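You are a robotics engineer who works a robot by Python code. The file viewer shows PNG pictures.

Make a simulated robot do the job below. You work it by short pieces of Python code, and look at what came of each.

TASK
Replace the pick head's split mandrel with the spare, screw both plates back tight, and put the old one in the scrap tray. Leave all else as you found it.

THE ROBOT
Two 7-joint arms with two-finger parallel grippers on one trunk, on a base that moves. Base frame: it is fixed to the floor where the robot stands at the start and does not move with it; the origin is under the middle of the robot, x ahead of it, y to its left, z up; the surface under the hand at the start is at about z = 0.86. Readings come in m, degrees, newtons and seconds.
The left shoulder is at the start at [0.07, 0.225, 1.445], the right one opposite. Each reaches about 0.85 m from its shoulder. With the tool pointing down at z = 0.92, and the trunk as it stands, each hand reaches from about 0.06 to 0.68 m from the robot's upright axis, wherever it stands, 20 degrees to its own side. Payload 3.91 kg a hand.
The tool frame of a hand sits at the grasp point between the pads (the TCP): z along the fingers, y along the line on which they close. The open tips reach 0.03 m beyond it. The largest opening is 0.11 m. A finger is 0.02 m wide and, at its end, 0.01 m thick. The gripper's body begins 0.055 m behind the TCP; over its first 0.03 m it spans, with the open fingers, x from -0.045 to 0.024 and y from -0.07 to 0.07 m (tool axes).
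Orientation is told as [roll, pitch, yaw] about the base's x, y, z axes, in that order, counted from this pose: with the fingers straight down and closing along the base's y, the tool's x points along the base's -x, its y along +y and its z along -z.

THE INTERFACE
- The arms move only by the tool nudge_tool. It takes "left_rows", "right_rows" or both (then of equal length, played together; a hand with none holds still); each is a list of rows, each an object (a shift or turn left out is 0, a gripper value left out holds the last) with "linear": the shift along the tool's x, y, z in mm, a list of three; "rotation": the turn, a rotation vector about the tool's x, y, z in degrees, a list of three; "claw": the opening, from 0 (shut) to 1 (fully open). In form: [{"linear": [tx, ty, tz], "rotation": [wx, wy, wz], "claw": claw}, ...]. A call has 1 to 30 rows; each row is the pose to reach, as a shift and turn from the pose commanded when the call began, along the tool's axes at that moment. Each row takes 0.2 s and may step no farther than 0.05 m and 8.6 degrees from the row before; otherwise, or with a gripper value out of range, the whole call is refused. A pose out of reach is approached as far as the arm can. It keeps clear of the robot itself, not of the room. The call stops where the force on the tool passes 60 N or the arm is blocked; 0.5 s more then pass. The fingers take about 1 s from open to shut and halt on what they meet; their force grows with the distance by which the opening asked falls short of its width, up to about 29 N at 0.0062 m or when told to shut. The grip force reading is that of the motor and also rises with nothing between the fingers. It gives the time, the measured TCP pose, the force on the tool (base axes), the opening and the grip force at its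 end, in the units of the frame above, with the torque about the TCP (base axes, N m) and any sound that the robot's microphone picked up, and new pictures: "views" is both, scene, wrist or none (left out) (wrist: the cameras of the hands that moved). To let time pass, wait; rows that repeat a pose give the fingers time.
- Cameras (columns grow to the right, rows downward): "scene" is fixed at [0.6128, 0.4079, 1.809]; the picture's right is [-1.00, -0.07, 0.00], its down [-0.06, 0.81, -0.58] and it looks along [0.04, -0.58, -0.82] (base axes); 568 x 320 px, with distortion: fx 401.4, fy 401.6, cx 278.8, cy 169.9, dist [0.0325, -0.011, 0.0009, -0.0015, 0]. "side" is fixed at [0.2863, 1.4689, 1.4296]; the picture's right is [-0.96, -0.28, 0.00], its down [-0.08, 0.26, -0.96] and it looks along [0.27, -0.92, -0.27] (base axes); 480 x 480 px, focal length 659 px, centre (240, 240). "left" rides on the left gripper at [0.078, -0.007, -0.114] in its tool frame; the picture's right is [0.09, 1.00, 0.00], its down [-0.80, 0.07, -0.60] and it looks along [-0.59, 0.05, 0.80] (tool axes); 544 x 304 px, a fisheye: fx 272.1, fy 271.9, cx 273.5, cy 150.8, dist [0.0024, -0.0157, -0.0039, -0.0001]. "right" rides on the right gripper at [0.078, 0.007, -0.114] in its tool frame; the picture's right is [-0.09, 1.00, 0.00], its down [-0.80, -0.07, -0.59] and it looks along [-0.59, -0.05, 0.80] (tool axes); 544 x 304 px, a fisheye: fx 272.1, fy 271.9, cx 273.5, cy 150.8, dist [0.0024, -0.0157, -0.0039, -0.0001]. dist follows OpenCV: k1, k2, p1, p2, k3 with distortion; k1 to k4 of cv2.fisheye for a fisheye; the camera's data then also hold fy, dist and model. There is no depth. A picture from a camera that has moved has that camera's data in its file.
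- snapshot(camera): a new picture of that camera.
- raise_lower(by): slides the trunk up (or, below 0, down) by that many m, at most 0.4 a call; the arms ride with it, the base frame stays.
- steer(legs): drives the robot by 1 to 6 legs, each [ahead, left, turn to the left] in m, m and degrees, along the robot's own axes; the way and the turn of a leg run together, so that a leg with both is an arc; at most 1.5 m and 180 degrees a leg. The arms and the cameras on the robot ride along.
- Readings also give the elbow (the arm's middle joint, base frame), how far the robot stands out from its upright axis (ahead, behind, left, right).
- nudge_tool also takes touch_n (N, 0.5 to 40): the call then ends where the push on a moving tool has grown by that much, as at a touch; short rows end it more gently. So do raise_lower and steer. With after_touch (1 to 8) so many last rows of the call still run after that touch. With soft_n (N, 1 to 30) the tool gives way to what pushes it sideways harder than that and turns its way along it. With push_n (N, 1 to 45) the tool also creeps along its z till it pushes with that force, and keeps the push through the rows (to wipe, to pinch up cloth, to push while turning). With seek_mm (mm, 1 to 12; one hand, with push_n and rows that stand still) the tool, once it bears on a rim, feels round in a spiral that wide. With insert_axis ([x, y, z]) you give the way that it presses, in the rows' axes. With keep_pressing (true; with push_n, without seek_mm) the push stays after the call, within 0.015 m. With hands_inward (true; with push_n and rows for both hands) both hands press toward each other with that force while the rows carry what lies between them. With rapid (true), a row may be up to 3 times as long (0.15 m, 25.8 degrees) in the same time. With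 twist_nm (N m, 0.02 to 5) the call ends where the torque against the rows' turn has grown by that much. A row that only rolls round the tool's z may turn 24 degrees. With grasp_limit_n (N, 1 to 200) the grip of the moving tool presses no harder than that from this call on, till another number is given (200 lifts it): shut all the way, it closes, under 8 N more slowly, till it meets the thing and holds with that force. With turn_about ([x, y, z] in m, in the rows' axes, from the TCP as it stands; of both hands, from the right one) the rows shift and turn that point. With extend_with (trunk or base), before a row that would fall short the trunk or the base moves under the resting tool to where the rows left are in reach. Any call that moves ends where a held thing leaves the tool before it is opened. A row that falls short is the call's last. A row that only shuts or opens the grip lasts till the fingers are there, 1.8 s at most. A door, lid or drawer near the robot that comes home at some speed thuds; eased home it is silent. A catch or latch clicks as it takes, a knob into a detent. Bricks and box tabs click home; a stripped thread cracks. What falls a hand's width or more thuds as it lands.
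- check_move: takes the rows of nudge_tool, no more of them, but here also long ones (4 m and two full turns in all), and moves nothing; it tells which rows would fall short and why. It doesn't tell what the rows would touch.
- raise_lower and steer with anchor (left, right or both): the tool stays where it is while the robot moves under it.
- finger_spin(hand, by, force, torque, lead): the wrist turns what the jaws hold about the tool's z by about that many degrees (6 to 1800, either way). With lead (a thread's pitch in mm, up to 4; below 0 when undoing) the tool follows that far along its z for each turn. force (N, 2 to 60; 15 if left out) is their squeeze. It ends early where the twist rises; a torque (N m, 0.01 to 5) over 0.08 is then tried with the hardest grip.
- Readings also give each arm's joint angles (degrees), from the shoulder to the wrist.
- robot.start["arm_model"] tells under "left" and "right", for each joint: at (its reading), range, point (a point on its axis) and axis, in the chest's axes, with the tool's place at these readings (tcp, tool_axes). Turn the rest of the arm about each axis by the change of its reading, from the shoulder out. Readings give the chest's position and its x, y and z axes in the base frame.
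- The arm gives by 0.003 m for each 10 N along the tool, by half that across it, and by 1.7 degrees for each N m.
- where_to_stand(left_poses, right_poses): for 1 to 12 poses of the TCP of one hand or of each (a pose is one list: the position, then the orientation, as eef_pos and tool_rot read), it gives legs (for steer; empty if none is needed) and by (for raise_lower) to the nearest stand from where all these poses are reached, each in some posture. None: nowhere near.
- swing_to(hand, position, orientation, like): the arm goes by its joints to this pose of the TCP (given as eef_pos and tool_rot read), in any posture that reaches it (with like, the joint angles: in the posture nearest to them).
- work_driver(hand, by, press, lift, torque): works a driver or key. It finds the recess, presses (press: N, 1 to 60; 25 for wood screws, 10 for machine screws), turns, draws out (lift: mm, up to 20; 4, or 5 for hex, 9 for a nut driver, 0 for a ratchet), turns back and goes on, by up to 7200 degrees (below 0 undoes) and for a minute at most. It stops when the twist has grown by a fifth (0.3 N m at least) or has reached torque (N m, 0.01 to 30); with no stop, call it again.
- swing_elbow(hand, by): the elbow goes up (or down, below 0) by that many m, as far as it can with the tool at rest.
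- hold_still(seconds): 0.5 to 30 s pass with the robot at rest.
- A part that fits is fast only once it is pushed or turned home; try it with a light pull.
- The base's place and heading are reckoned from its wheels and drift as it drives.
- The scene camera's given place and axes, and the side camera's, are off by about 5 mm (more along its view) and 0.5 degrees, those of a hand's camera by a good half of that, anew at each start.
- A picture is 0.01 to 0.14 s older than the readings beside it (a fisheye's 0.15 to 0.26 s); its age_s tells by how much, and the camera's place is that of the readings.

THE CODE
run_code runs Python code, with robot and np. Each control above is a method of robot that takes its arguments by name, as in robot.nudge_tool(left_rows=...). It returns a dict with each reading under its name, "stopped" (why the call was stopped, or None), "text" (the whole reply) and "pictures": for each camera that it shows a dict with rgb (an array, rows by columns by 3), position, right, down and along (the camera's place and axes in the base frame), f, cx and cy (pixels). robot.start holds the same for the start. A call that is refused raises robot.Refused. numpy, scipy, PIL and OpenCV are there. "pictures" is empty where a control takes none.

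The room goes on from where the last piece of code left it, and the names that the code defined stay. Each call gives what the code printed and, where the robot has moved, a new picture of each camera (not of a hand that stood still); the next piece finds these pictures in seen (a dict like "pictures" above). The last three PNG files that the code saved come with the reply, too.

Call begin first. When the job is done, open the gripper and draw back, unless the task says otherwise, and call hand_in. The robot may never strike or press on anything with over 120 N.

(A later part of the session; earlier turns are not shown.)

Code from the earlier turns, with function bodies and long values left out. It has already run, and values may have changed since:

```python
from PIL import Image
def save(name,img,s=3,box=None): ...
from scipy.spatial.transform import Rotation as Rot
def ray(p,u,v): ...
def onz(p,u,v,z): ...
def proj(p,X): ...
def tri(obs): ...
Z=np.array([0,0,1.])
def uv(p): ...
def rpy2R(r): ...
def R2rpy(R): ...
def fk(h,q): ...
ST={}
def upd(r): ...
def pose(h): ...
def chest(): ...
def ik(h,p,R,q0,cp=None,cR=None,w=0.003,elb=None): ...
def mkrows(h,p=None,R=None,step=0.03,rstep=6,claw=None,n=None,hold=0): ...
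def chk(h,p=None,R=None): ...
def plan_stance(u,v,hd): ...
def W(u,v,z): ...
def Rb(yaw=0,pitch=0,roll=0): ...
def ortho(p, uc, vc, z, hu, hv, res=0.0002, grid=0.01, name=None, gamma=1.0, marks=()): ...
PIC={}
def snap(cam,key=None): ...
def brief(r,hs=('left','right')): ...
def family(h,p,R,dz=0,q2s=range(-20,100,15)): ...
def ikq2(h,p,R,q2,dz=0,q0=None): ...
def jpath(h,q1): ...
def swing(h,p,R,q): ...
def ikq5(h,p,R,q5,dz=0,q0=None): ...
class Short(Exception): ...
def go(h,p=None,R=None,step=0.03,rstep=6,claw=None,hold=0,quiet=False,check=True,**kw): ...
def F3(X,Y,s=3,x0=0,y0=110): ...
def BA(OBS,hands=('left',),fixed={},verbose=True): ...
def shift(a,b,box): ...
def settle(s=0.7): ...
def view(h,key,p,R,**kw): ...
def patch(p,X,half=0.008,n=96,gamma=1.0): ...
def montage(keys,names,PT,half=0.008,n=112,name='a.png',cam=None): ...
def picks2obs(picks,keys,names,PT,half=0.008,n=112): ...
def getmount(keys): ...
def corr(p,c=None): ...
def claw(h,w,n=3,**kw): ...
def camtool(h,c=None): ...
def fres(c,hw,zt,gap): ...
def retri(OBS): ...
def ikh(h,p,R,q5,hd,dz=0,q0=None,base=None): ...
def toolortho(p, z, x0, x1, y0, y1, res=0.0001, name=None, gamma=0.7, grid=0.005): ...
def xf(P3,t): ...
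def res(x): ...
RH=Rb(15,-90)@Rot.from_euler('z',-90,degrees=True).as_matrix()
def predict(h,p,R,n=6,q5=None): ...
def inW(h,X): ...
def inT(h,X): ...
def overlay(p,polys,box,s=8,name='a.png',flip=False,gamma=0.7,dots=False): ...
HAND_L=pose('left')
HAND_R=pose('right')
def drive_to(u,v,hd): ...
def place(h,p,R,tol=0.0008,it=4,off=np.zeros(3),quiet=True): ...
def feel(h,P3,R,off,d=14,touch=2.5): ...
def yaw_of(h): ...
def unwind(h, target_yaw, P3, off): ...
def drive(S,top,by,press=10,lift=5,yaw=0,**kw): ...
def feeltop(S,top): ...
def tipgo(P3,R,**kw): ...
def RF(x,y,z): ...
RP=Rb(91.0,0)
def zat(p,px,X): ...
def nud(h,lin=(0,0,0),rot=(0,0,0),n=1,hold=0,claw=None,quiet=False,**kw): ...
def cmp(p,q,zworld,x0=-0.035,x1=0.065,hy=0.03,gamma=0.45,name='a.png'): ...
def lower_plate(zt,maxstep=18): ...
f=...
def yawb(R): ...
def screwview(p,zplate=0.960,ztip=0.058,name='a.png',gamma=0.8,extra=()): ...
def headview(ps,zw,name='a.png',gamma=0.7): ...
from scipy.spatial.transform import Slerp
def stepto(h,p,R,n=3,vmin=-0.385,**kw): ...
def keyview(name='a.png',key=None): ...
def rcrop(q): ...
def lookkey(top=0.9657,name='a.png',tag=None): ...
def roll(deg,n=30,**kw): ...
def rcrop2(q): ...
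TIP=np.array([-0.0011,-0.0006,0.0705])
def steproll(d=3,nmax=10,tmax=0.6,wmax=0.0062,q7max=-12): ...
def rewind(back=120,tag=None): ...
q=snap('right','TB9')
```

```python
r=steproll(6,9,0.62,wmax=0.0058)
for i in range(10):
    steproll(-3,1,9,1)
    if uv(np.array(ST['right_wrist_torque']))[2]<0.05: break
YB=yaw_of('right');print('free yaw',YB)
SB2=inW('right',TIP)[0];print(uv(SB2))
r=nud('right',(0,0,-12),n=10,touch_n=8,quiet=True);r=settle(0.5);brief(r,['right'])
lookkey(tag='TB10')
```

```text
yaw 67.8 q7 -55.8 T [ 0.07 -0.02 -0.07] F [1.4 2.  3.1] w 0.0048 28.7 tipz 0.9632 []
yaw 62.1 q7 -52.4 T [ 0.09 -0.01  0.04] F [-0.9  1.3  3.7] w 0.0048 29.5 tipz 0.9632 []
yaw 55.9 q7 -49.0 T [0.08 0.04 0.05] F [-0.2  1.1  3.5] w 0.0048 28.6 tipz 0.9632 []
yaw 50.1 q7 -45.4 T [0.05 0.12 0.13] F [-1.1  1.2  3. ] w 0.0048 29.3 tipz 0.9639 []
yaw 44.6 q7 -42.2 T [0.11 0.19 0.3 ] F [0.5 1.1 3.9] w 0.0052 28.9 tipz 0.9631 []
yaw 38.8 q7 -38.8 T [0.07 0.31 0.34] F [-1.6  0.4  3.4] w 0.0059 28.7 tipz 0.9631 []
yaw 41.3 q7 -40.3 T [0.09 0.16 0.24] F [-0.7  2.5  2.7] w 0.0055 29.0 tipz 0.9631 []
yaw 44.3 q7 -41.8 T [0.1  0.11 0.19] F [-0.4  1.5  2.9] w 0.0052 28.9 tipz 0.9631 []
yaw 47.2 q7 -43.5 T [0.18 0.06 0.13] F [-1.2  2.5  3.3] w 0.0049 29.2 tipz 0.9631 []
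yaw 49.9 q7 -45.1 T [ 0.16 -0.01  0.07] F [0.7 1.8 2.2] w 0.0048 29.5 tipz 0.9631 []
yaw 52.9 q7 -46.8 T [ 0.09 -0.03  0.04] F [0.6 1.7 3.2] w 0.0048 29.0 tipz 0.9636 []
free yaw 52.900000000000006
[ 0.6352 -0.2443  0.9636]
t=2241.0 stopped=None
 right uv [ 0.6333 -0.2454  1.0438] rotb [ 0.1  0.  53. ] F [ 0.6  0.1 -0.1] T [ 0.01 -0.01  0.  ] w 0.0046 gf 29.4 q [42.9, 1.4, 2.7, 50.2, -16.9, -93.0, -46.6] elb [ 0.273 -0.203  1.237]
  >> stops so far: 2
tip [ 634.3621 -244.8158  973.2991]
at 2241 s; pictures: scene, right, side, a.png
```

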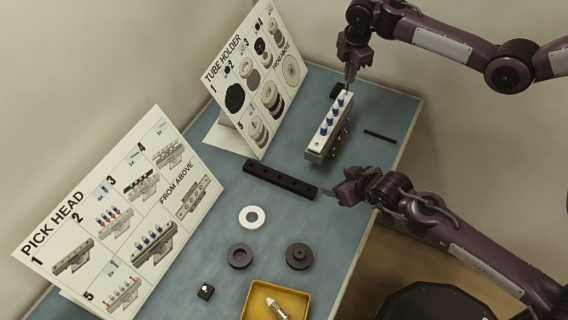

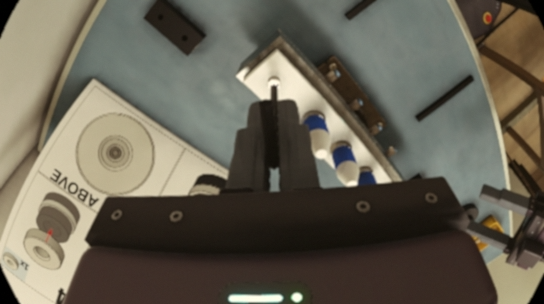

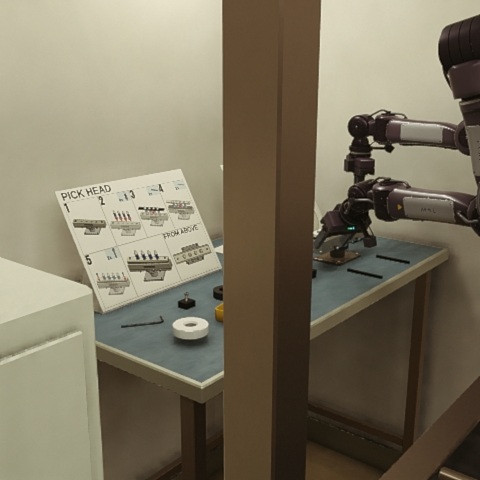

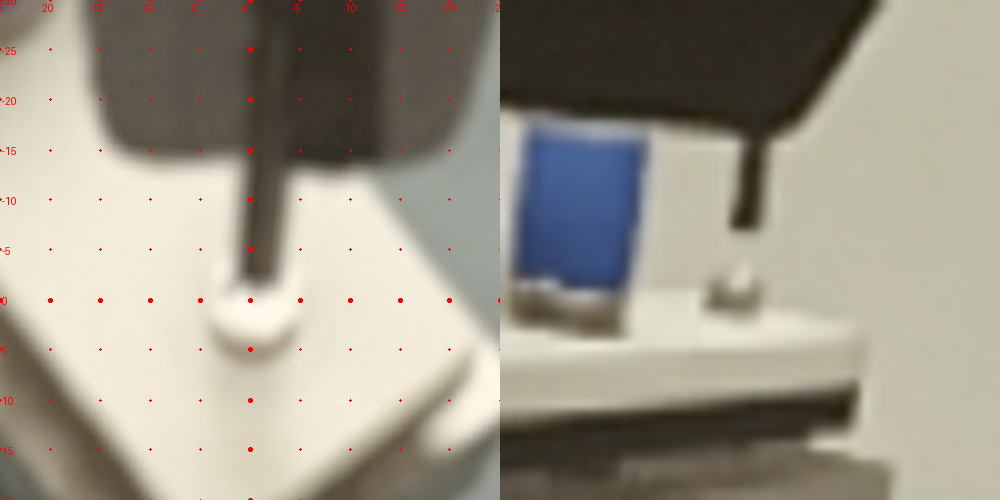

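```python
tipgo(W(0.6345,-0.245,0.985),Rb(55),step=0.012,quiet=True)
tipgo(W(0.56,-0.24,0.985),Rb(70),step=0.02,quiet=True)
r=go('right',W(0.47,-0.11,1.03),Rb(80),step=0.02)
claw('left',0.020,n=5)
go('left',W(0.50,0.09,0.965),Rb(-25),step=0.02,quiet=True)
go('left',W(0.47,0.14,0.98),Rb(-80),step=0.02,quiet=True)
go('left',W(0.48,0.14,1.0),Rb(-160),step=0.02)
HR=W(0.465,-0.10,1.002)
predict('right',HR,RH)
def worst_elbow(h):
    cp,cR=chest();pts=fk(h,np.array(ST[h+'_joint angles']))[2]
    S,E,Wr=[uv(cR@pts[i]+cp) for i in (1,3,5)]
    a=(Wr-S)/np.linalg.norm(Wr-S);c=S+a*((E-S)@a);rad=np.linalg.norm(E-c)
    return c[1]-rad*np.sqrt(1-a[1]**2)
print('worst elbow v now',worst_elbow('right'))
```

```text
t=2245.7 stopped=None
 right uv [ 0.4711 -0.1112  1.0275] rotb [ 0.1  0.  80.2] F [-0.6 -0.2 -0.1] T [-0.    0.01  0.  ] w 0.0046 gf 29.3 q [7.5, -8.0, -4.8, 95.4, -28.8, -105.3, -54.0] elb [ 0.123 -0.129  1.153]
  >> stops so far: 2
t=2255.3 stopped=None
 left uv [0.4811 0.1402 1.002 ] rotb [   0.    -0.1 -159.8] F [-0.6 -0.4  0.3] T [ 0.04  0.02 -0.01] w 0.0198 gf 0.0 q [3.4, -9.2, 0.8, 96.1, -44.6, -103.0, -108.6] elb [0.147 0.229 1.15 ]
  >> stops so far: 2
   [ -0.   0. -10. 104. -30. -88. -52.] 0.0 elb [ 0.078 -0.162  1.145] wr [ 0.421 -0.113  1.207]
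   [ -6.  15. -19. 110. -18. -68. -51.] 0.0 elb [ 0.037 -0.232  1.153] wr [ 0.375 -0.117  1.183]
   [-12.  24. -27. 112.   2. -47. -61.] 0.0 elb [ 0.005 -0.267  1.169] wr [ 0.335 -0.124  1.149]
   [-17.  26. -29. 109.  10. -24. -68.] 0.0 elb [-0.018 -0.274  1.177] wr [ 0.305 -0.132  1.105]
   [-18.  26. -31. 101.  15.  -1. -71.] 0.0 elb [-0.023 -0.273  1.178] wr [ 0.287 -0.14   1.055]
   [-15.  24. -33.  90.  17.  22. -72.] 0.0 elb [-0.012 -0.264  1.171] wr [ 0.282 -0.149  1.002]
worst elbow v now -0.36375003777055226
at 2255 s; pictures: scene, right, left, side
```

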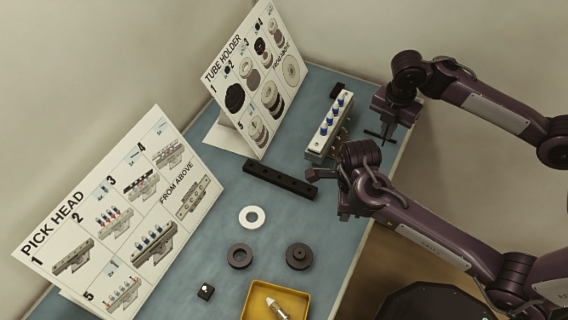

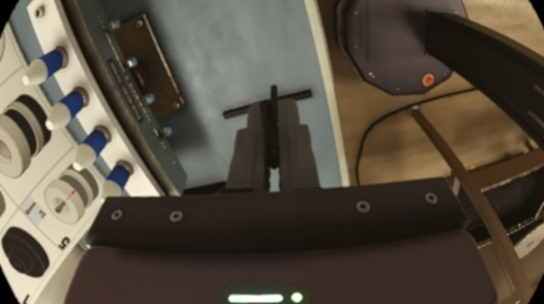

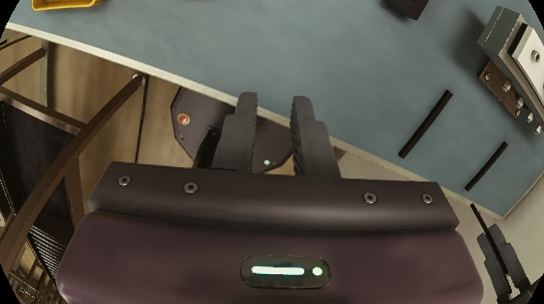

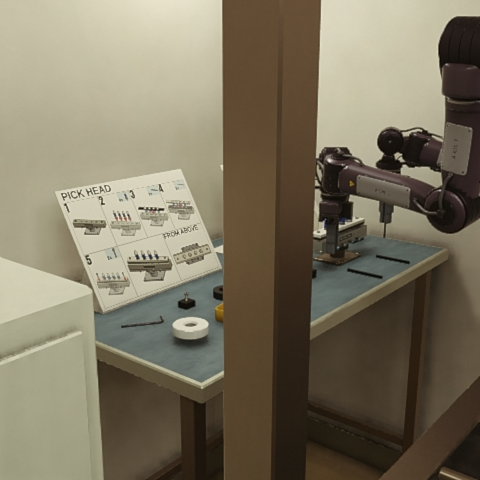

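```python
go('left',W(0.49,0.18,1.01),Rb(-160),step=0.02,quiet=True)
HR=W(0.485,-0.06,1.002)
r=go('right',W(0.49,-0.06,1.025),Rb(80),step=0.02,quiet=True)
p0,R0=pose('right'); sl=Slerp([0,1],Rot.from_matrix([R0,RH]))
for i in range(1,9):
    f=i/8; r=go('right',p0+(HR-p0)*f,sl([f]).as_matrix()[0],rstep=4,quiet=True)
    e=uv(np.array(r['right_elbow']));w=worst_elbow('right');print(i,e,round(w,3))
    assert not r['stopped'] and e[1]>-0.35 and w>-0.395
brief(r,['right'])
```

```text
Traceback (most recent call last):
  File "code201", line 6, in <module>
    f=i/8; r=go('right',p0+(HR-p0)*f,sl([f]).as_matrix()[0],rstep=4,quiet=True)
             ~~^^^^^^^^^^^^^^^^^^^^^^^^^^^^^^^^^^^^^^^^^^^^^^^^^^^^^^^^^^^^^^^^
  File "code22", line 6, in go
    if 'every row is in reach' not in t: raise Short(t)
                                         ^^^^^^^^^^^^^^
Short: right hand would fall short: row 10 (row 10: the arm would meet the robot's body; short by 0.001 m and 6.0 degrees; another posture of the arm reaches the last pose; with extend_with the robot looks for a place from which the rows are in reach)
at 2257 s; pictures: scene, right, left, side
```

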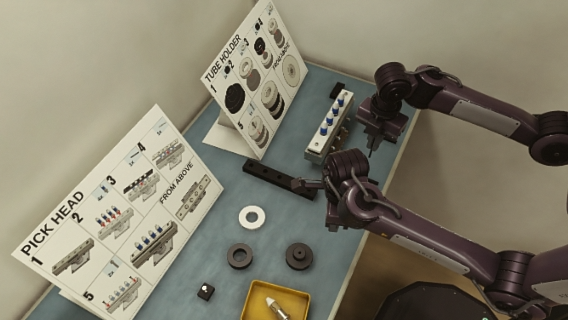

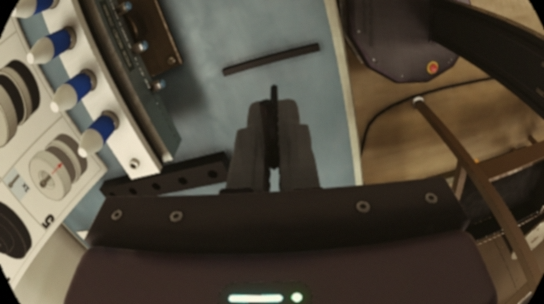

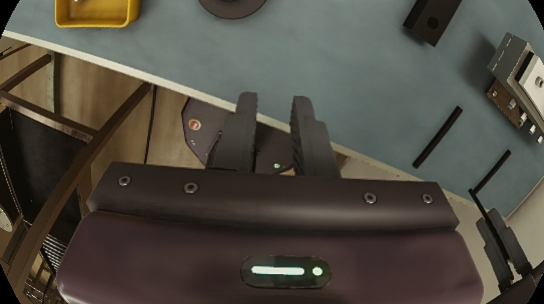

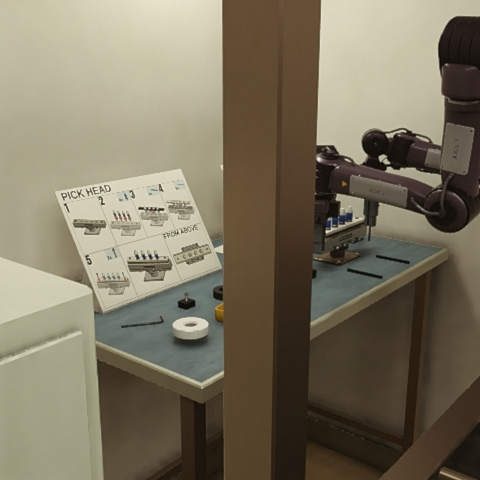

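```python
brief(settle(0.5))
print(i,f,uv(p0),yawb(R0),yawb(sl([f]).as_matrix()[0]))
rows=mkrows('right',p0+(HR-p0)*f,sl([f]).as_matrix()[0],0.03,6);print(rows)
print(robot.check_move(right_rows=rows)['text'])
chk('right',HR,RH)
```

```text
t=2258.0 stopped=None
 left uv [0.4903 0.1808 1.0091] rotb [   0.    -0.2 -159.8] F [ 0.1 -0.6 -0.8] T [-0.01 -0.    0.03] w 0.0198 gf 0.0 q [4.3, -10.1, 8.1, 97.5, -45.9, -104.6, -114.7] elb [0.152 0.225 1.149]
 right uv [ 0.4894 -0.0603  1.0253] rotb [ 0.1  0.1 80.2] F [-0.1 -0.  -0.4] T [-0.01  0.01  0.  ] w 0.0046 gf 28.6 q [11.5, -8.7, -12.2, 89.2, -26.6, -103.6, -48.2] elb [ 0.144 -0.125  1.155]
  >> stops so far: 2
1 0.125 [ 0.4883 -0.0606  1.0261] [ 0.   0.  23.3] [ -4.3 -10.5  26.1]
[{'linear': [-0.09821770481982053, 0.11455581530306228, 0.2214060601339043], 'rotation': [1.1349797614927042, 0.32024781772342636, 5.429129484328637]}, {'linear': [-0.19643540963964107, 0.22911163060612455, 0.4428121202678086], 'rotation': [2.2699595229854084, 0.6404956354468527, 10.858258968657275]}, {'linear': [-0.2946531144594616, 0.3436674459091868, 0.6642181804017129], 'rotation': [3.4049392844781123, 0.960743453170279, 16.287388452985912]}, {'linear': [-0.39287081927928214, 0.4582232612122491, 0.8856242405356172], 'rotation': [4.539919045970817, 1.2809912708937055, 21.71651793731455]}, {'linear': [-0.49108852409910264, 0.5727790765153113, 1.1070303006695215], 'rotation': [5.674898807463521, 1.6012390886171317, 27.145647421643183]}, {'linear': [-0.5893062289189231, 0.6873348918183736, 1.3284363608034258], 'rotation': [6.809878568956225, 1.921486906340558, 32.574776905971824]}, {'linear': [-0.6875239337387437, 0.801890707121436, 1.54984242093733], 'rotation': [7.944858330448929, 2.2417347240639844, 38.00390639030046]}, {'linear': [-0.7857416385585643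, 0.9164465224244982, 1.7712484810712343], 'rotation': [9.079838091941633, 2.561982541787411, 43.4330358746291]}, {'linear': [-0.8839593433783847, 1.0310023377275603, 1.9926545412051386], 'rotation': [10.214817853434337, 2.882230359510837, 48.86216535895774]}, {'linear': [-0.9821770481982053, 1.1455581530306227, 2.214060601339043], 'rotation': [11.349797614927041, 3.2024781772342634, 54.291294843286366]}]
right hand would fall short: row 10 (row 10: the arm would meet the robot's body; short by 0.001 m and 6.0 degrees; another posture of the arm reaches the last pose; with extend_with the robot looks for a place from which the rows are in reach)
every row is in reach
at 2258 s; pictures: scene, side
```

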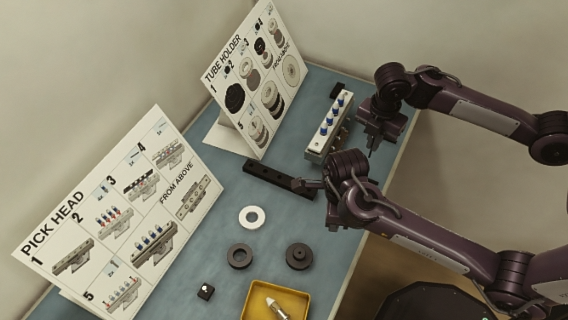

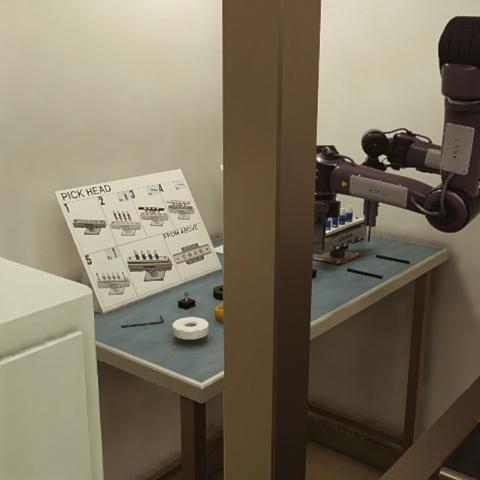

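```python
R0=np.diag([-1.,1.,-1.])
print(np.round(pose('right')[1],3),yawb(pose('right')[1]),yawb(RH),yawb(RP),np.allclose(RP,Rb(91)))
q=snap('right');print(np.round(q['R']@np.array([-0.59,-0.05,0.80]),2),q['along'])
cp,cR=chest();print(np.round(cR@fk('right',np.array(ST['right_joint angles']))[1],3))
```

```text
[[-0.546 -0.838 -0.002]
 [-0.838  0.546 -0.001]
 [ 0.002  0.002 -1.   ]] [ 0.1  0.1 80.2] [-90.   0. 105.] [ 0.  0. 91.] True
[ 0.36  0.47 -0.8 ] [ 0.3681  0.4669 -0.8041]
[[-0.544 -0.839 -0.   ]
 [-0.839  0.544 -0.005]
 [ 0.004 -0.003 -1.   ]]
at 2258 s; pictures: none, as the robot has not moved
```

```python
def tipsteps(pt,Rt,n=8):
    pa,Ra=pose('right'); sl=Slerp([0,1],Rot.from_matrix([Ra,Rt]))
    for i in range(1,n+1):
        r=go('right',pa+(pt-pa)*i/n,sl([i/n]).as_matrix()[0],rstep=4,quiet=True)
        e=uv(np.array(r['right_elbow']));w=worst_elbow('right');print(i,e,round(w,3))
        assert not r['stopped'] and e[1]>-0.35 and w>-0.395
    brief(r,['right'])
tipsteps(HR,RH)
```

```text
1 [ 0.1116 -0.157   1.1466] -0.341
2 [ 0.09   -0.2115  1.1465] -0.356
3 [ 0.0892 -0.2757  1.1664] -0.367
4 [ 0.0908 -0.3237  1.1873] -0.374
5 [ 0.0838 -0.3307  1.1933] -0.37
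6 [ 0.0788 -0.3311  1.1954] -0.365
7 [ 0.0744 -0.3197  1.184 ] -0.35
8 [ 0.0783 -0.3023  1.1764] -0.333
t=2266.0 stopped=None
 right uv [ 0.4867 -0.0603  1.0025] rotb [-90.5  -0.4 105.1] F [-0.1 -0.1  0.2] T [ 0.02 -0.01 -0.02] w 0.0046 gf 29.1 q [6.5, 30.0, -68.2, 83.3, 46.4, 11.0, -54.7] elb [ 0.078 -0.302  1.176]
  >> stops so far: 2
at 2266 s; pictures: scene, right, side
```

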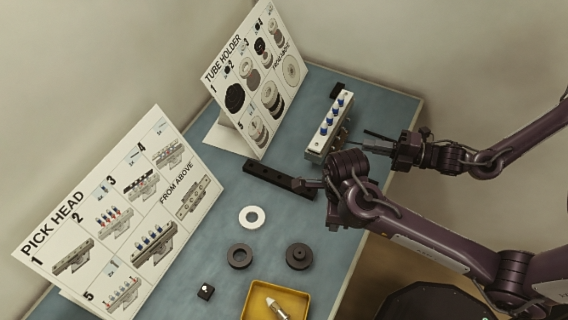

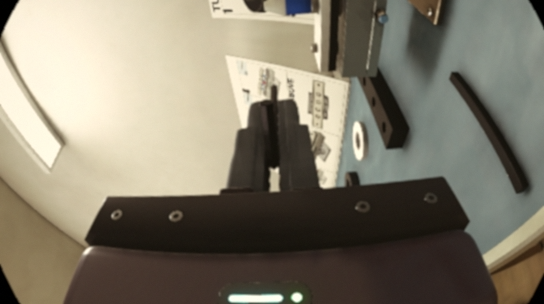

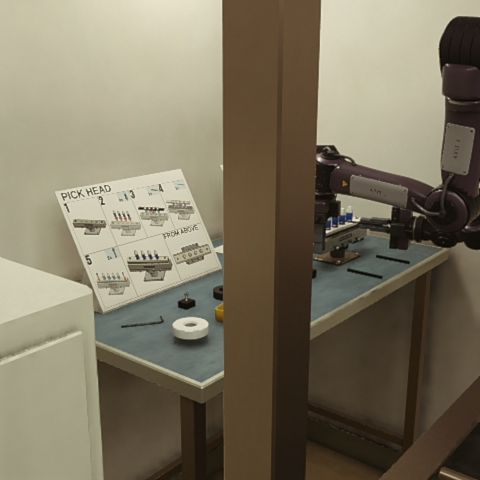

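```python
HL=HR+(HAND_L[0]-HAND_R[0]);RL=Rb(-165)
go('left',W(0.53,0.08,1.05),Rb(-162),step=0.02,quiet=True)
go('left',HL+Z*0.027+RL[:,0]*0.02,RL,step=0.015,quiet=True)
r=go('left',HL+Z*0.022,RL,step=0.008,quiet=True);r=settle(0.8);brief(r)
def topkey(key,ref='RS3'):
    p=snap('left',key)
    pr,Rr=pose('right');pl,Rl=pose('left');t=Rl.T@(pr-pl);print(t*1000,Rl.T@Rr[:,2])
    A=toolortho(p,t[2],-0.045,0.035,-0.03,0.03,gamma=0.6)
    B=toolortho(PIC[ref],0.047,-0.045,0.035,-0.03,0.03,gamma=0.6)
    Image.fromarray(np.hstack([np.array(A),np.array(B)])).save('a.png')
topkey('RS4')
```

```text
Traceback (most recent call last):
  File "code205", line 3, in <module>
    go('left',HL+Z*0.027+RL[:,0]*0.02,RL,step=0.015,quiet=True)
    ~~^^^^^^^^^^^^^^^^^^^^^^^^^^^^^^^^^^^^^^^^^^^^^^^^^^^^^^^^^
  File "code22", line 6, in go
    if 'every row is in reach' not in t: raise Short(t)
                                         ^^^^^^^^^^^^^^
Short: left hand would fall short: row 5, 6, 7 (row 5: the arm would meet the robot's body; short by 0.008 m and 0.0 degrees; another posture of the arm reaches the last pose; with extend_with the robot looks for a place from which the rows are in reach)
at 2268 s; pictures: scene, left, side
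```

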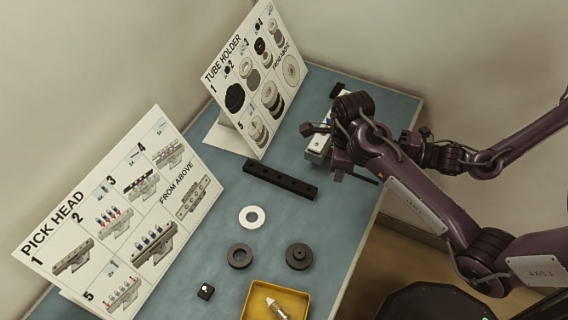

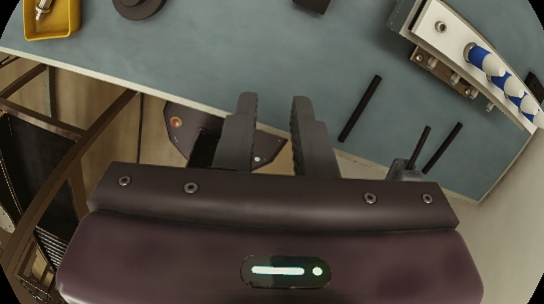

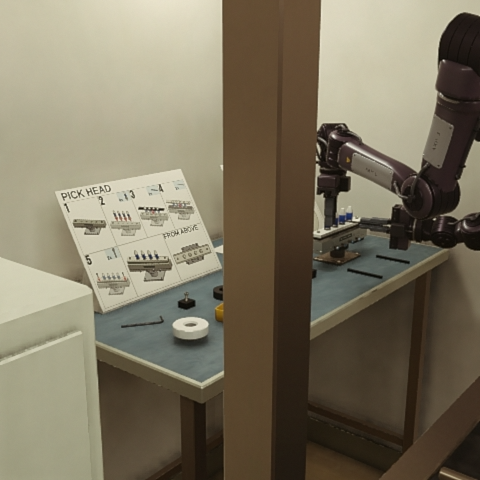

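```python
brief(settle(0.5))
pl,Rl=pose('left')
for q5 in (-60,-40,-20,0,20,40,60):
    a=ikq5('left',pl,Rl,q5,q0=ST['left_joint angles']);b=ikq5('left',HL+Z*0.022,RL,q5,q0=ST['left_joint angles'])
    print(q5,np.round(a[0]),round(a[1],3),np.round(a[2],3),'|',np.round(b[0]),round(b[1],3),np.round(b[2],3))
```

```text
t=2268.3 stopped=None
 left uv [0.5268 0.0771 1.0494] rotb [   0.2    0.1 -162.3] F [-1.1  0.2  0.4] T [-0.03 -0.03 -0.01] w 0.0198 gf 0.0 q [14.8, -8.9, -11.2, 89.2, -20.4, -106.1, -121.9] elb [0.203 0.219 1.163]
 right uv [ 0.4864 -0.0609  1.0024] rotb [-90.3  -0.4 105.1] F [ 0.2 -0.5  0.4] T [ 0.01 -0.03  0.01] w 0.0046 gf 29.1 q [6.4, 30.0, -68.2, 83.2, 46.4, 11.0, -54.7] elb [ 0.077 -0.301  1.178]
  >> stops so far: 2
-60 [  19.  -18.    4.   82.  -60. -111.  -94.] 0.0 [0.219 0.18  1.18 ] | [  34.  -19.  -11.   58.  -60. -101.  -78.] 0.0 [0.277 0.159 1.221]
-40 [  16.  -13.   -4.   86.  -40. -107. -108.] 0.0 [0.211 0.202 1.17 ] | [  30.  -18.  -16.   64.  -40. -101.  -95.] 0.0 [0.262 0.166 1.207]
-20 [  15.   -9.  -12.   88.  -20. -106. -122.] 0.0 [0.208 0.22  1.164] | [  28.  -16.  -22.   68.  -20. -100. -111.] 0.0 [0.255 0.172 1.2  ]
0 [  16.   -5.  -18.   89.    0. -105. -136.] 0.0 [0.212 0.236 1.162] | [  27.  -15.  -27.   69.    0. -100. -126.] 0.0 [0.254 0.176 1.198]
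20 [  17.   -2.  -25.   88.   20. -106. -149.] 0.0 [0.222 0.248 1.164] | [  29.  -15.  -32.   68.   20. -100. -142.] 0.0 [0.258 0.176 1.2  ]
40 [  21.    0.  -32.   86.   40. -107. -163.] 0.0 [0.239 0.258 1.169] | [  31.  -16.  -36.   64.   40. -101. -158.] 0.0 [0.266 0.17  1.207]
60 [  26.    4.  -43.   84.   60. -112. -172.] 0.15 [0.264 0.272 1.181] | [  34.  -16.  -42.   60.   60. -102. -172.] 0.11 [0.276 0.163 1.217]
at 2268 s; pictures: scene, side
```

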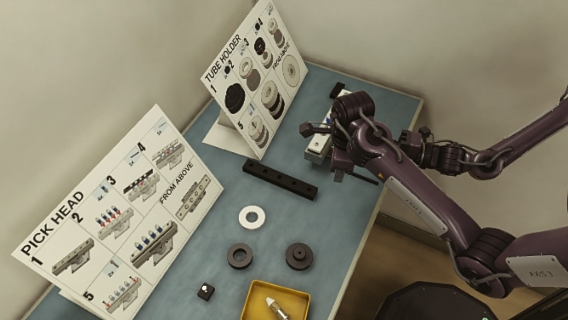

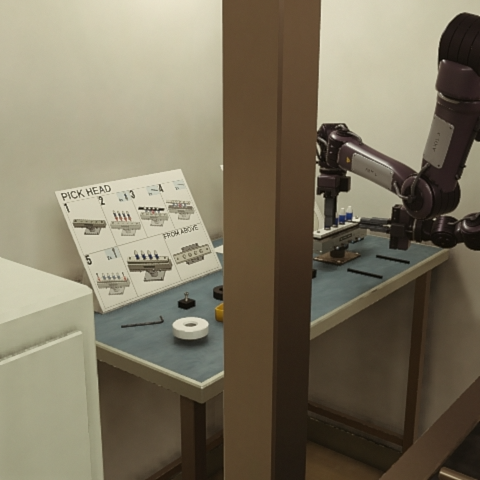

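```python
for (uu,vv) in [(0.45,0.0),(0.45,0.03),(0.47,0.04),(0.44,0.02),(0.46,0.06)]:
    hr=W(uu,vv,1.002);hl=hr+(HAND_L[0]-HAND_R[0])
    a=ikq5('left',hl+Z*0.025,RL,10,q0=ST['left_joint angles']);b=ikq5('right',hr,RH,46,q0=ST['right_joint angles'])
    print(uu,vv,np.round(a[0]),round(a[1],3),'|',np.round(b[0]),round(b[1],3),np.round(b[2],3))
```

```text
0.45 0.0 [  17.   -7.  -30.   87.   10. -106. -136.] 0.0 | [ -0.  23. -66.  85.  46.  13. -65.] 0.0 [ 0.053 -0.263  1.161]
0.45 0.03 [  15.   -5.  -27.   91.   10. -107. -139.] 0.0 | [ -0.  18. -66.  82.  46.  13. -67.] 0.0 [ 0.055 -0.24   1.154]
0.47 0.04 [  17.   -5.  -25.   88.   10. -106. -142.] 0.0 | [  3.  16. -67.  79.  46.  11. -66.] 0.0 [ 0.073 -0.23   1.152]
0.44 0.02 [  14.   -5.  -29.   92.   10. -107. -138.] 0.0 | [ -2.  20. -66.  84.  46.  13. -68.] 0.0 [ 0.045 -0.249  1.157]
0.46 0.06 [  14.   -3.  -24.   93.   10. -107. -143.] 0.0 | [  1.  13. -67.  78.  46.  12. -69.] 0.0 [ 0.065 -0.215  1.149]
at 2268 s; pictures: none, as the robot has not moved
```

```python
go('left',W(0.53,0.18,1.05),Rb(-162),step=0.02,quiet=True)
HR=W(0.46,0.035,1.002);HL=HR+(HAND_L[0]-HAND_R[0])
r=go('right',HR,RH,step=0.015)
go('left',HL+Z*0.027+RL[:,0]*0.02,RL,step=0.015,quiet=True)
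r=go('left',HL+Z*0.022,RL,step=0.008,quiet=True);r=settle(0.8);brief(r)
def topkey(key,ref='RS3'):
    p=snap('left',key)
    pr,Rr=pose('right');pl,Rl=pose('left');t=Rl.T@(pr-pl);print(t*1000,Rl.T@Rr[:,2])
    A=toolortho(p,t[2],-0.045,0.035,-0.03,0.03,gamma=0.6)
    B=toolortho(PIC[ref],0.047,-0.045,0.035,-0.03,0.03,gamma=0.6)
    Image.fromarray(np.hstack([np.array(A),np.array(B)])).save('a.png')
topkey('RS4')
```

```text
t=2271.6 stopped=None
 right uv [0.46   0.0363 1.0026] rotb [-89.8   0.2 105. ] F [ 0.1  0.6 -0.2] T [0.02 0.01 0.01] w 0.0046 gf 28.3 q [4.9, 18.8, -73.4, 80.9, 51.2, 8.5, -63.9] elb [ 0.079 -0.248  1.158]
  >> stops so far: 2
t=2275.7 stopped=None
 left uv [0.5079 0.0458 1.0502] rotb [   0.1   -0.1 -164.7] F [0.  0.2 1.2] T [-0.04  0.    0.03] w 0.0198 gf 0.0 q [14.0, -7.7, -20.0, 90.4, -7.8, -106.1, -128.4] elb [0.202 0.221 1.158]
 right uv [0.4592 0.0357 1.0037] rotb [-89.8   0.1 105. ] F [ 0.2 -0.  -0.5] T [0.03 0.01 0.07] w 0.0046 gf 29.2 q [4.9, 18.8, -73.4, 80.8, 51.2, 8.6, -63.9] elb [ 0.079 -0.248  1.158]
  >> stops so far: 2
[-49.5226  -3.1072  46.5812] [1.     0.0052 0.0018]
at 2276 s; pictures: scene, right, left, side, a.png
```

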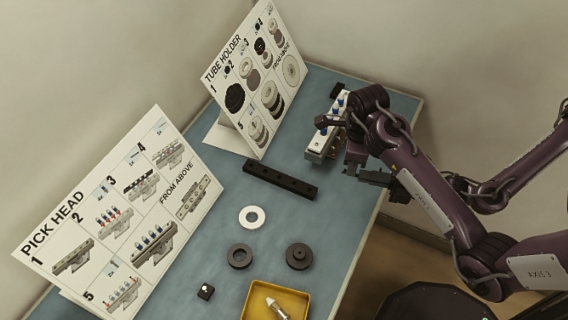

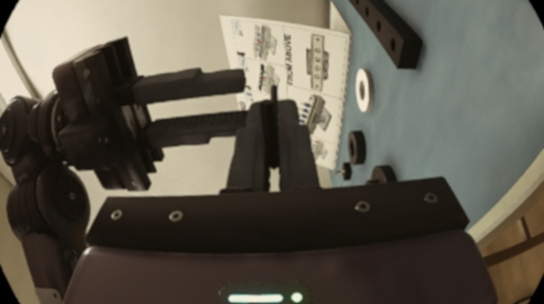

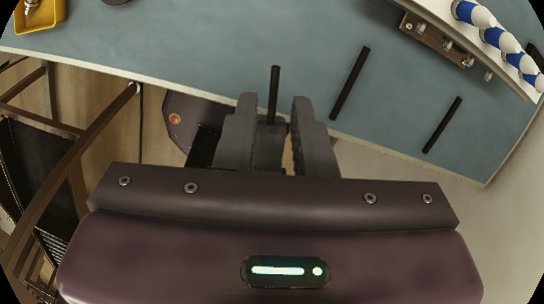

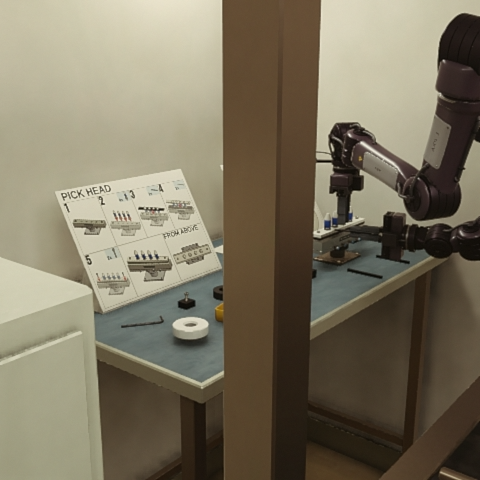

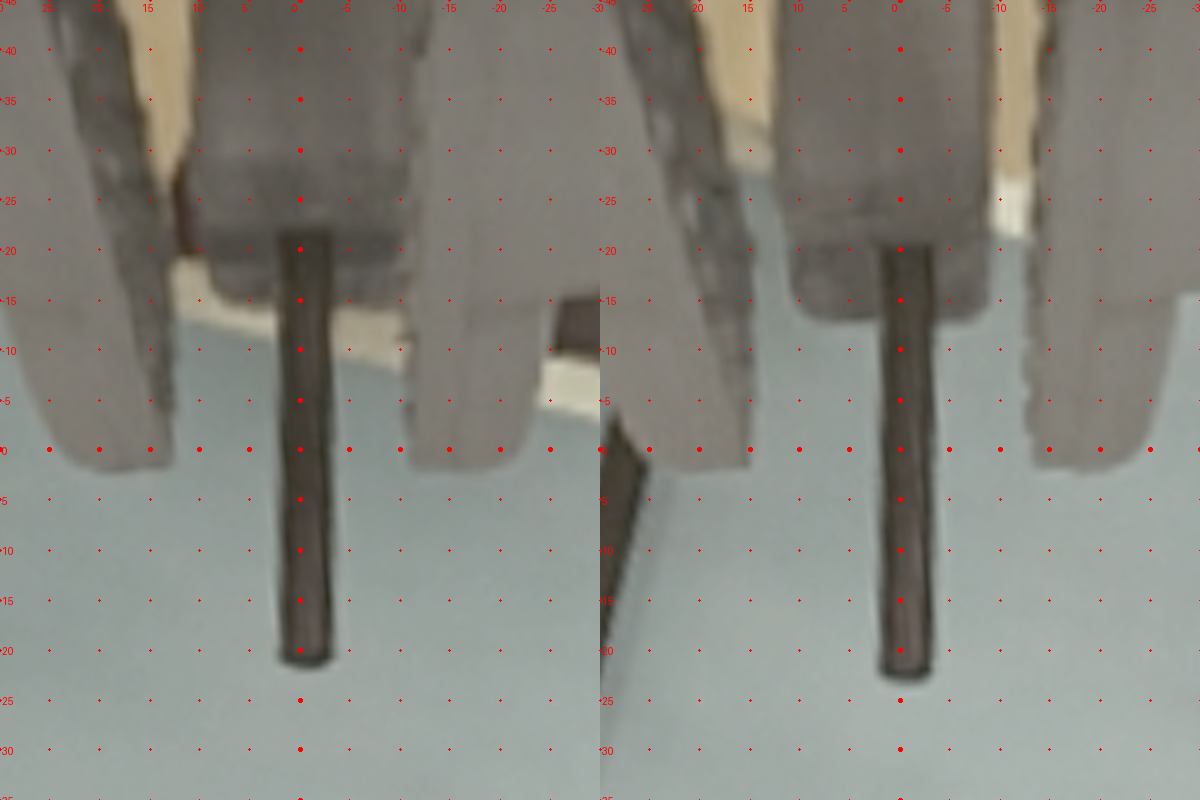

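```python
r=claw('left',0.016,n=3)
r=nud('left',(0,-0.6,23.0),n=14,touch_n=3,quiet=True);r=settle(0.8);brief(r,['left'])
keyview(key='RS5')
```

```text
t=2280.9 stopped=None
 left uv [0.5087 0.0477 1.0276] rotb [   0.1   -0.2 -164.7] F [ 0.2 -0.2  0.3] T [-0.02 -0.05 -0.02] w 0.0161 gf 0.1 q [13.4, -7.1, -20.0, 87.6, -8.3, -102.7, -128.0] elb [0.2   0.228 1.157]
  >> stops so far: 2
right tcp in left [-50.8107  -1.4728  24.075 ] axis [1.     0.0052 0.    ]
at 2281 s; pictures: scene, left, side, a.png
```

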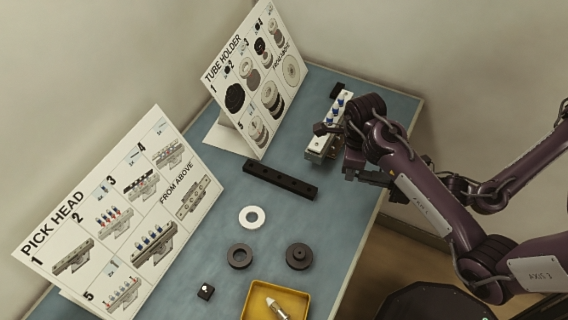

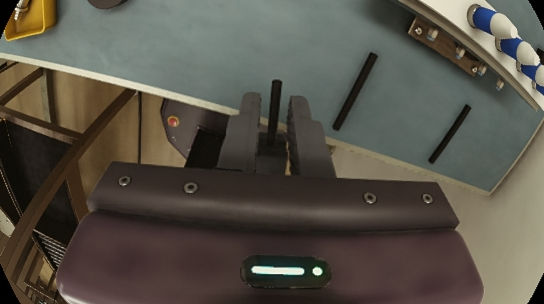

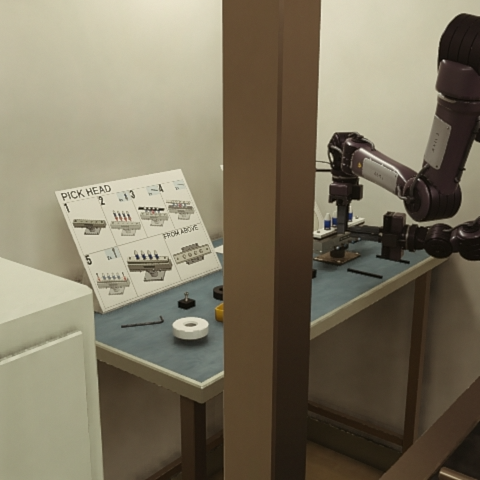

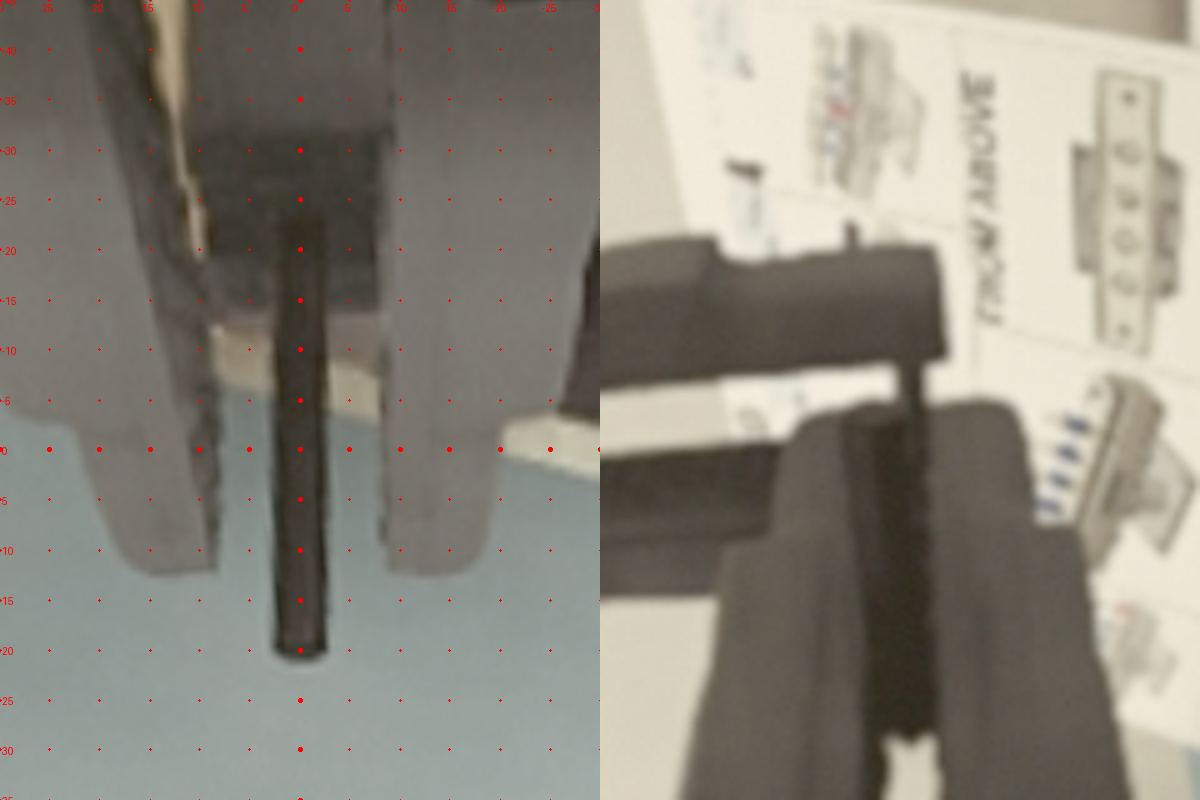

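```python
r=claw('left',0.008,n=3);r=claw('left',0.0,n=5,grasp_limit_n=200);r=settle(0.6);brief(r)
assert 0.0038<r['left_grip_width']<0.0055 and r['left_gripper_force']>25
r=claw('right',0.013,n=5);r=settle(0.6)
q0=snap('right')
r=nud('left',(0,-6.0,0),n=4,quiet=True);r=settle(0.8);brief(r)
q1=snap('right')
Image.fromarray(np.hstack([rcrop(q0),rcrop(q1)])).save('a.png')
pr,Rr=pose('right');pl,Rl=pose('left');print(Rl.T@(pr-pl)*1000,Rl.T@Rr[:,2])
```

```text
t=2284.0 stopped=None
 left uv [0.5083 0.0475 1.0273] rotb [   0.    -0.2 -164.5] F [-0.1 -0.3  0. ] T [-0.01  0.01  0.07] w 0.0045 gf 29.1 q [13.4, -7.1, -20.1, 87.5, -8.2, -102.7, -127.8] elb [0.2   0.228 1.157]
 right uv [0.4592 0.0357 1.0037] rotb [-89.8   0.1 104.8] F [-0.6  0.2  0.6] T [-0.03  0.02 -0.08] w 0.0046 gf 28.8 q [4.8, 18.7, -73.4, 80.8, 51.2, 8.6, -63.9] elb [ 0.079 -0.248  1.158]
  >> stops so far: 2
t=2288.1 stopped=None
 left uv [0.5064 0.0546 1.0274] rotb [   0.    -0.2 -164.6] F [-0.7  0.   0.2] T [ 0.01 -0.04  0.02] w 0.0045 gf 29.0 q [12.7, -6.8, -19.4, 88.6, -8.6, -103.0, -128.4] elb [0.196 0.229 1.159]
 right uv [0.459  0.0359 1.0036] rotb [-89.8   0.1 104.8] F [ 1.2  0.4 -0.4] T [-0.01  0.01  0.03] w 0.0126 gf 0.0 q [4.8, 18.7, -73.4, 80.8, 51.2, 8.5, -63.9] elb [ 0.079 -0.248  1.158]
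  >> stops so far: 2
[-50.5535   5.4111  23.9766] [0.9999 0.0105 0.    ]
at 2288 s; pictures: scene, right, left, side, a.png
```

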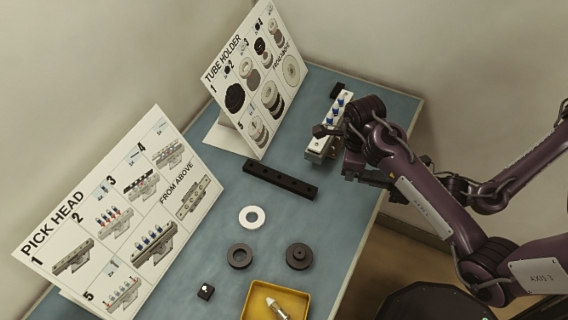

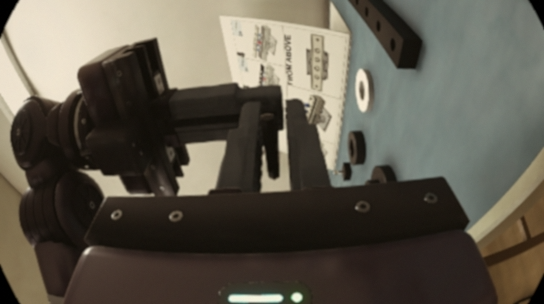

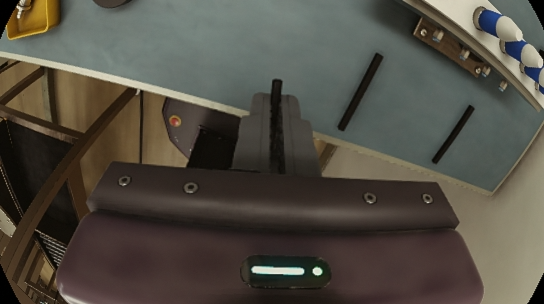

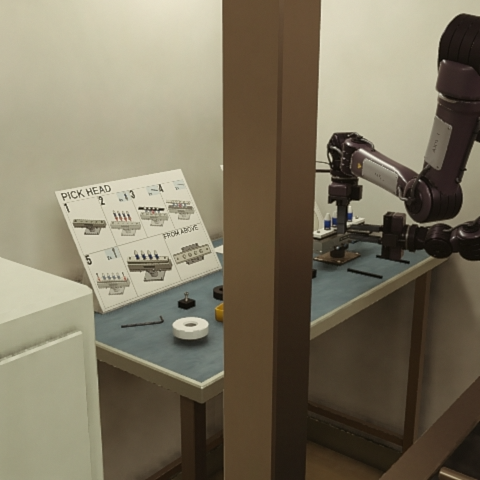

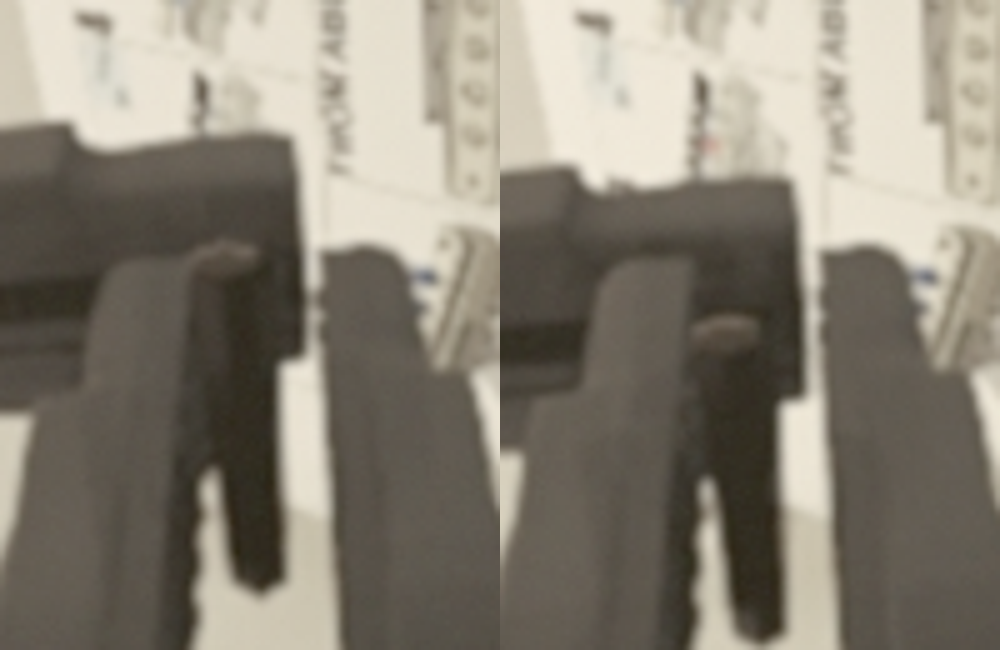

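```python
r=claw('right',0.0,n=6,grasp_limit_n=200);r=settle(0.7);brief(r)
assert 0.0038<r['right_grip_width']<0.0055 and r['right_gripper_force']>25
r=claw('left',0.028,n=5);r=settle(0.5)
r=nud('left',(0,4,-23),n=8,quiet=True);r=settle(0.8);brief(r)
topkey('RS6')
```

```text
t=2290.6 stopped=None
 left uv [0.5064 0.0546 1.0268] rotb [   0.    -0.1 -164.6] F [ 0.  -0.1 -0.4] T [ 0.01 -0.02  0.02] w 0.0045 gf 29.2 q [12.7, -6.8, -19.4, 88.5, -8.6, -102.9, -128.3] elb [0.196 0.229 1.159]
 right uv [0.4602 0.0366 1.0031] rotb [-89.8   0.  104.9] F [-0.2  0.1  2.3] T [ 0.01 -0.12  0.01] w 0.0045 gf 29.0 q [4.8, 18.5, -73.3, 80.5, 51.2, 8.7, -63.8] elb [ 0.078 -0.243  1.156]
  >> stops so far: 2
t=2295.4 stopped=None
 left uv [0.5084 0.0487 1.0505] rotb [  -0.1   -0.2 -164.6] F [-0.6 -0.3  0.6] T [ 0.02 -0.    0.01] w 0.0285 gf 0.0 q [13.8, -7.8, -19.5, 90.6, -8.8, -106.5, -127.9] elb [0.197 0.223 1.16 ]
 right uv [0.4597 0.0365 1.0033] rotb [-89.7   0.1 104.9] F [-0.6  0.4 -0.1] T [-0.01  0.03  0.02] w 0.0045 gf 28.4 q [4.8, 18.7, -73.4, 80.8, 51.2, 8.5, -63.9] elb [ 0.08  -0.245  1.155]
  >> stops so far: 2
[-49.9785  -1.1369  47.3768] [1.     0.0087 0.0017]
at 2295 s; pictures: scene, right, left, side, a.png
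```

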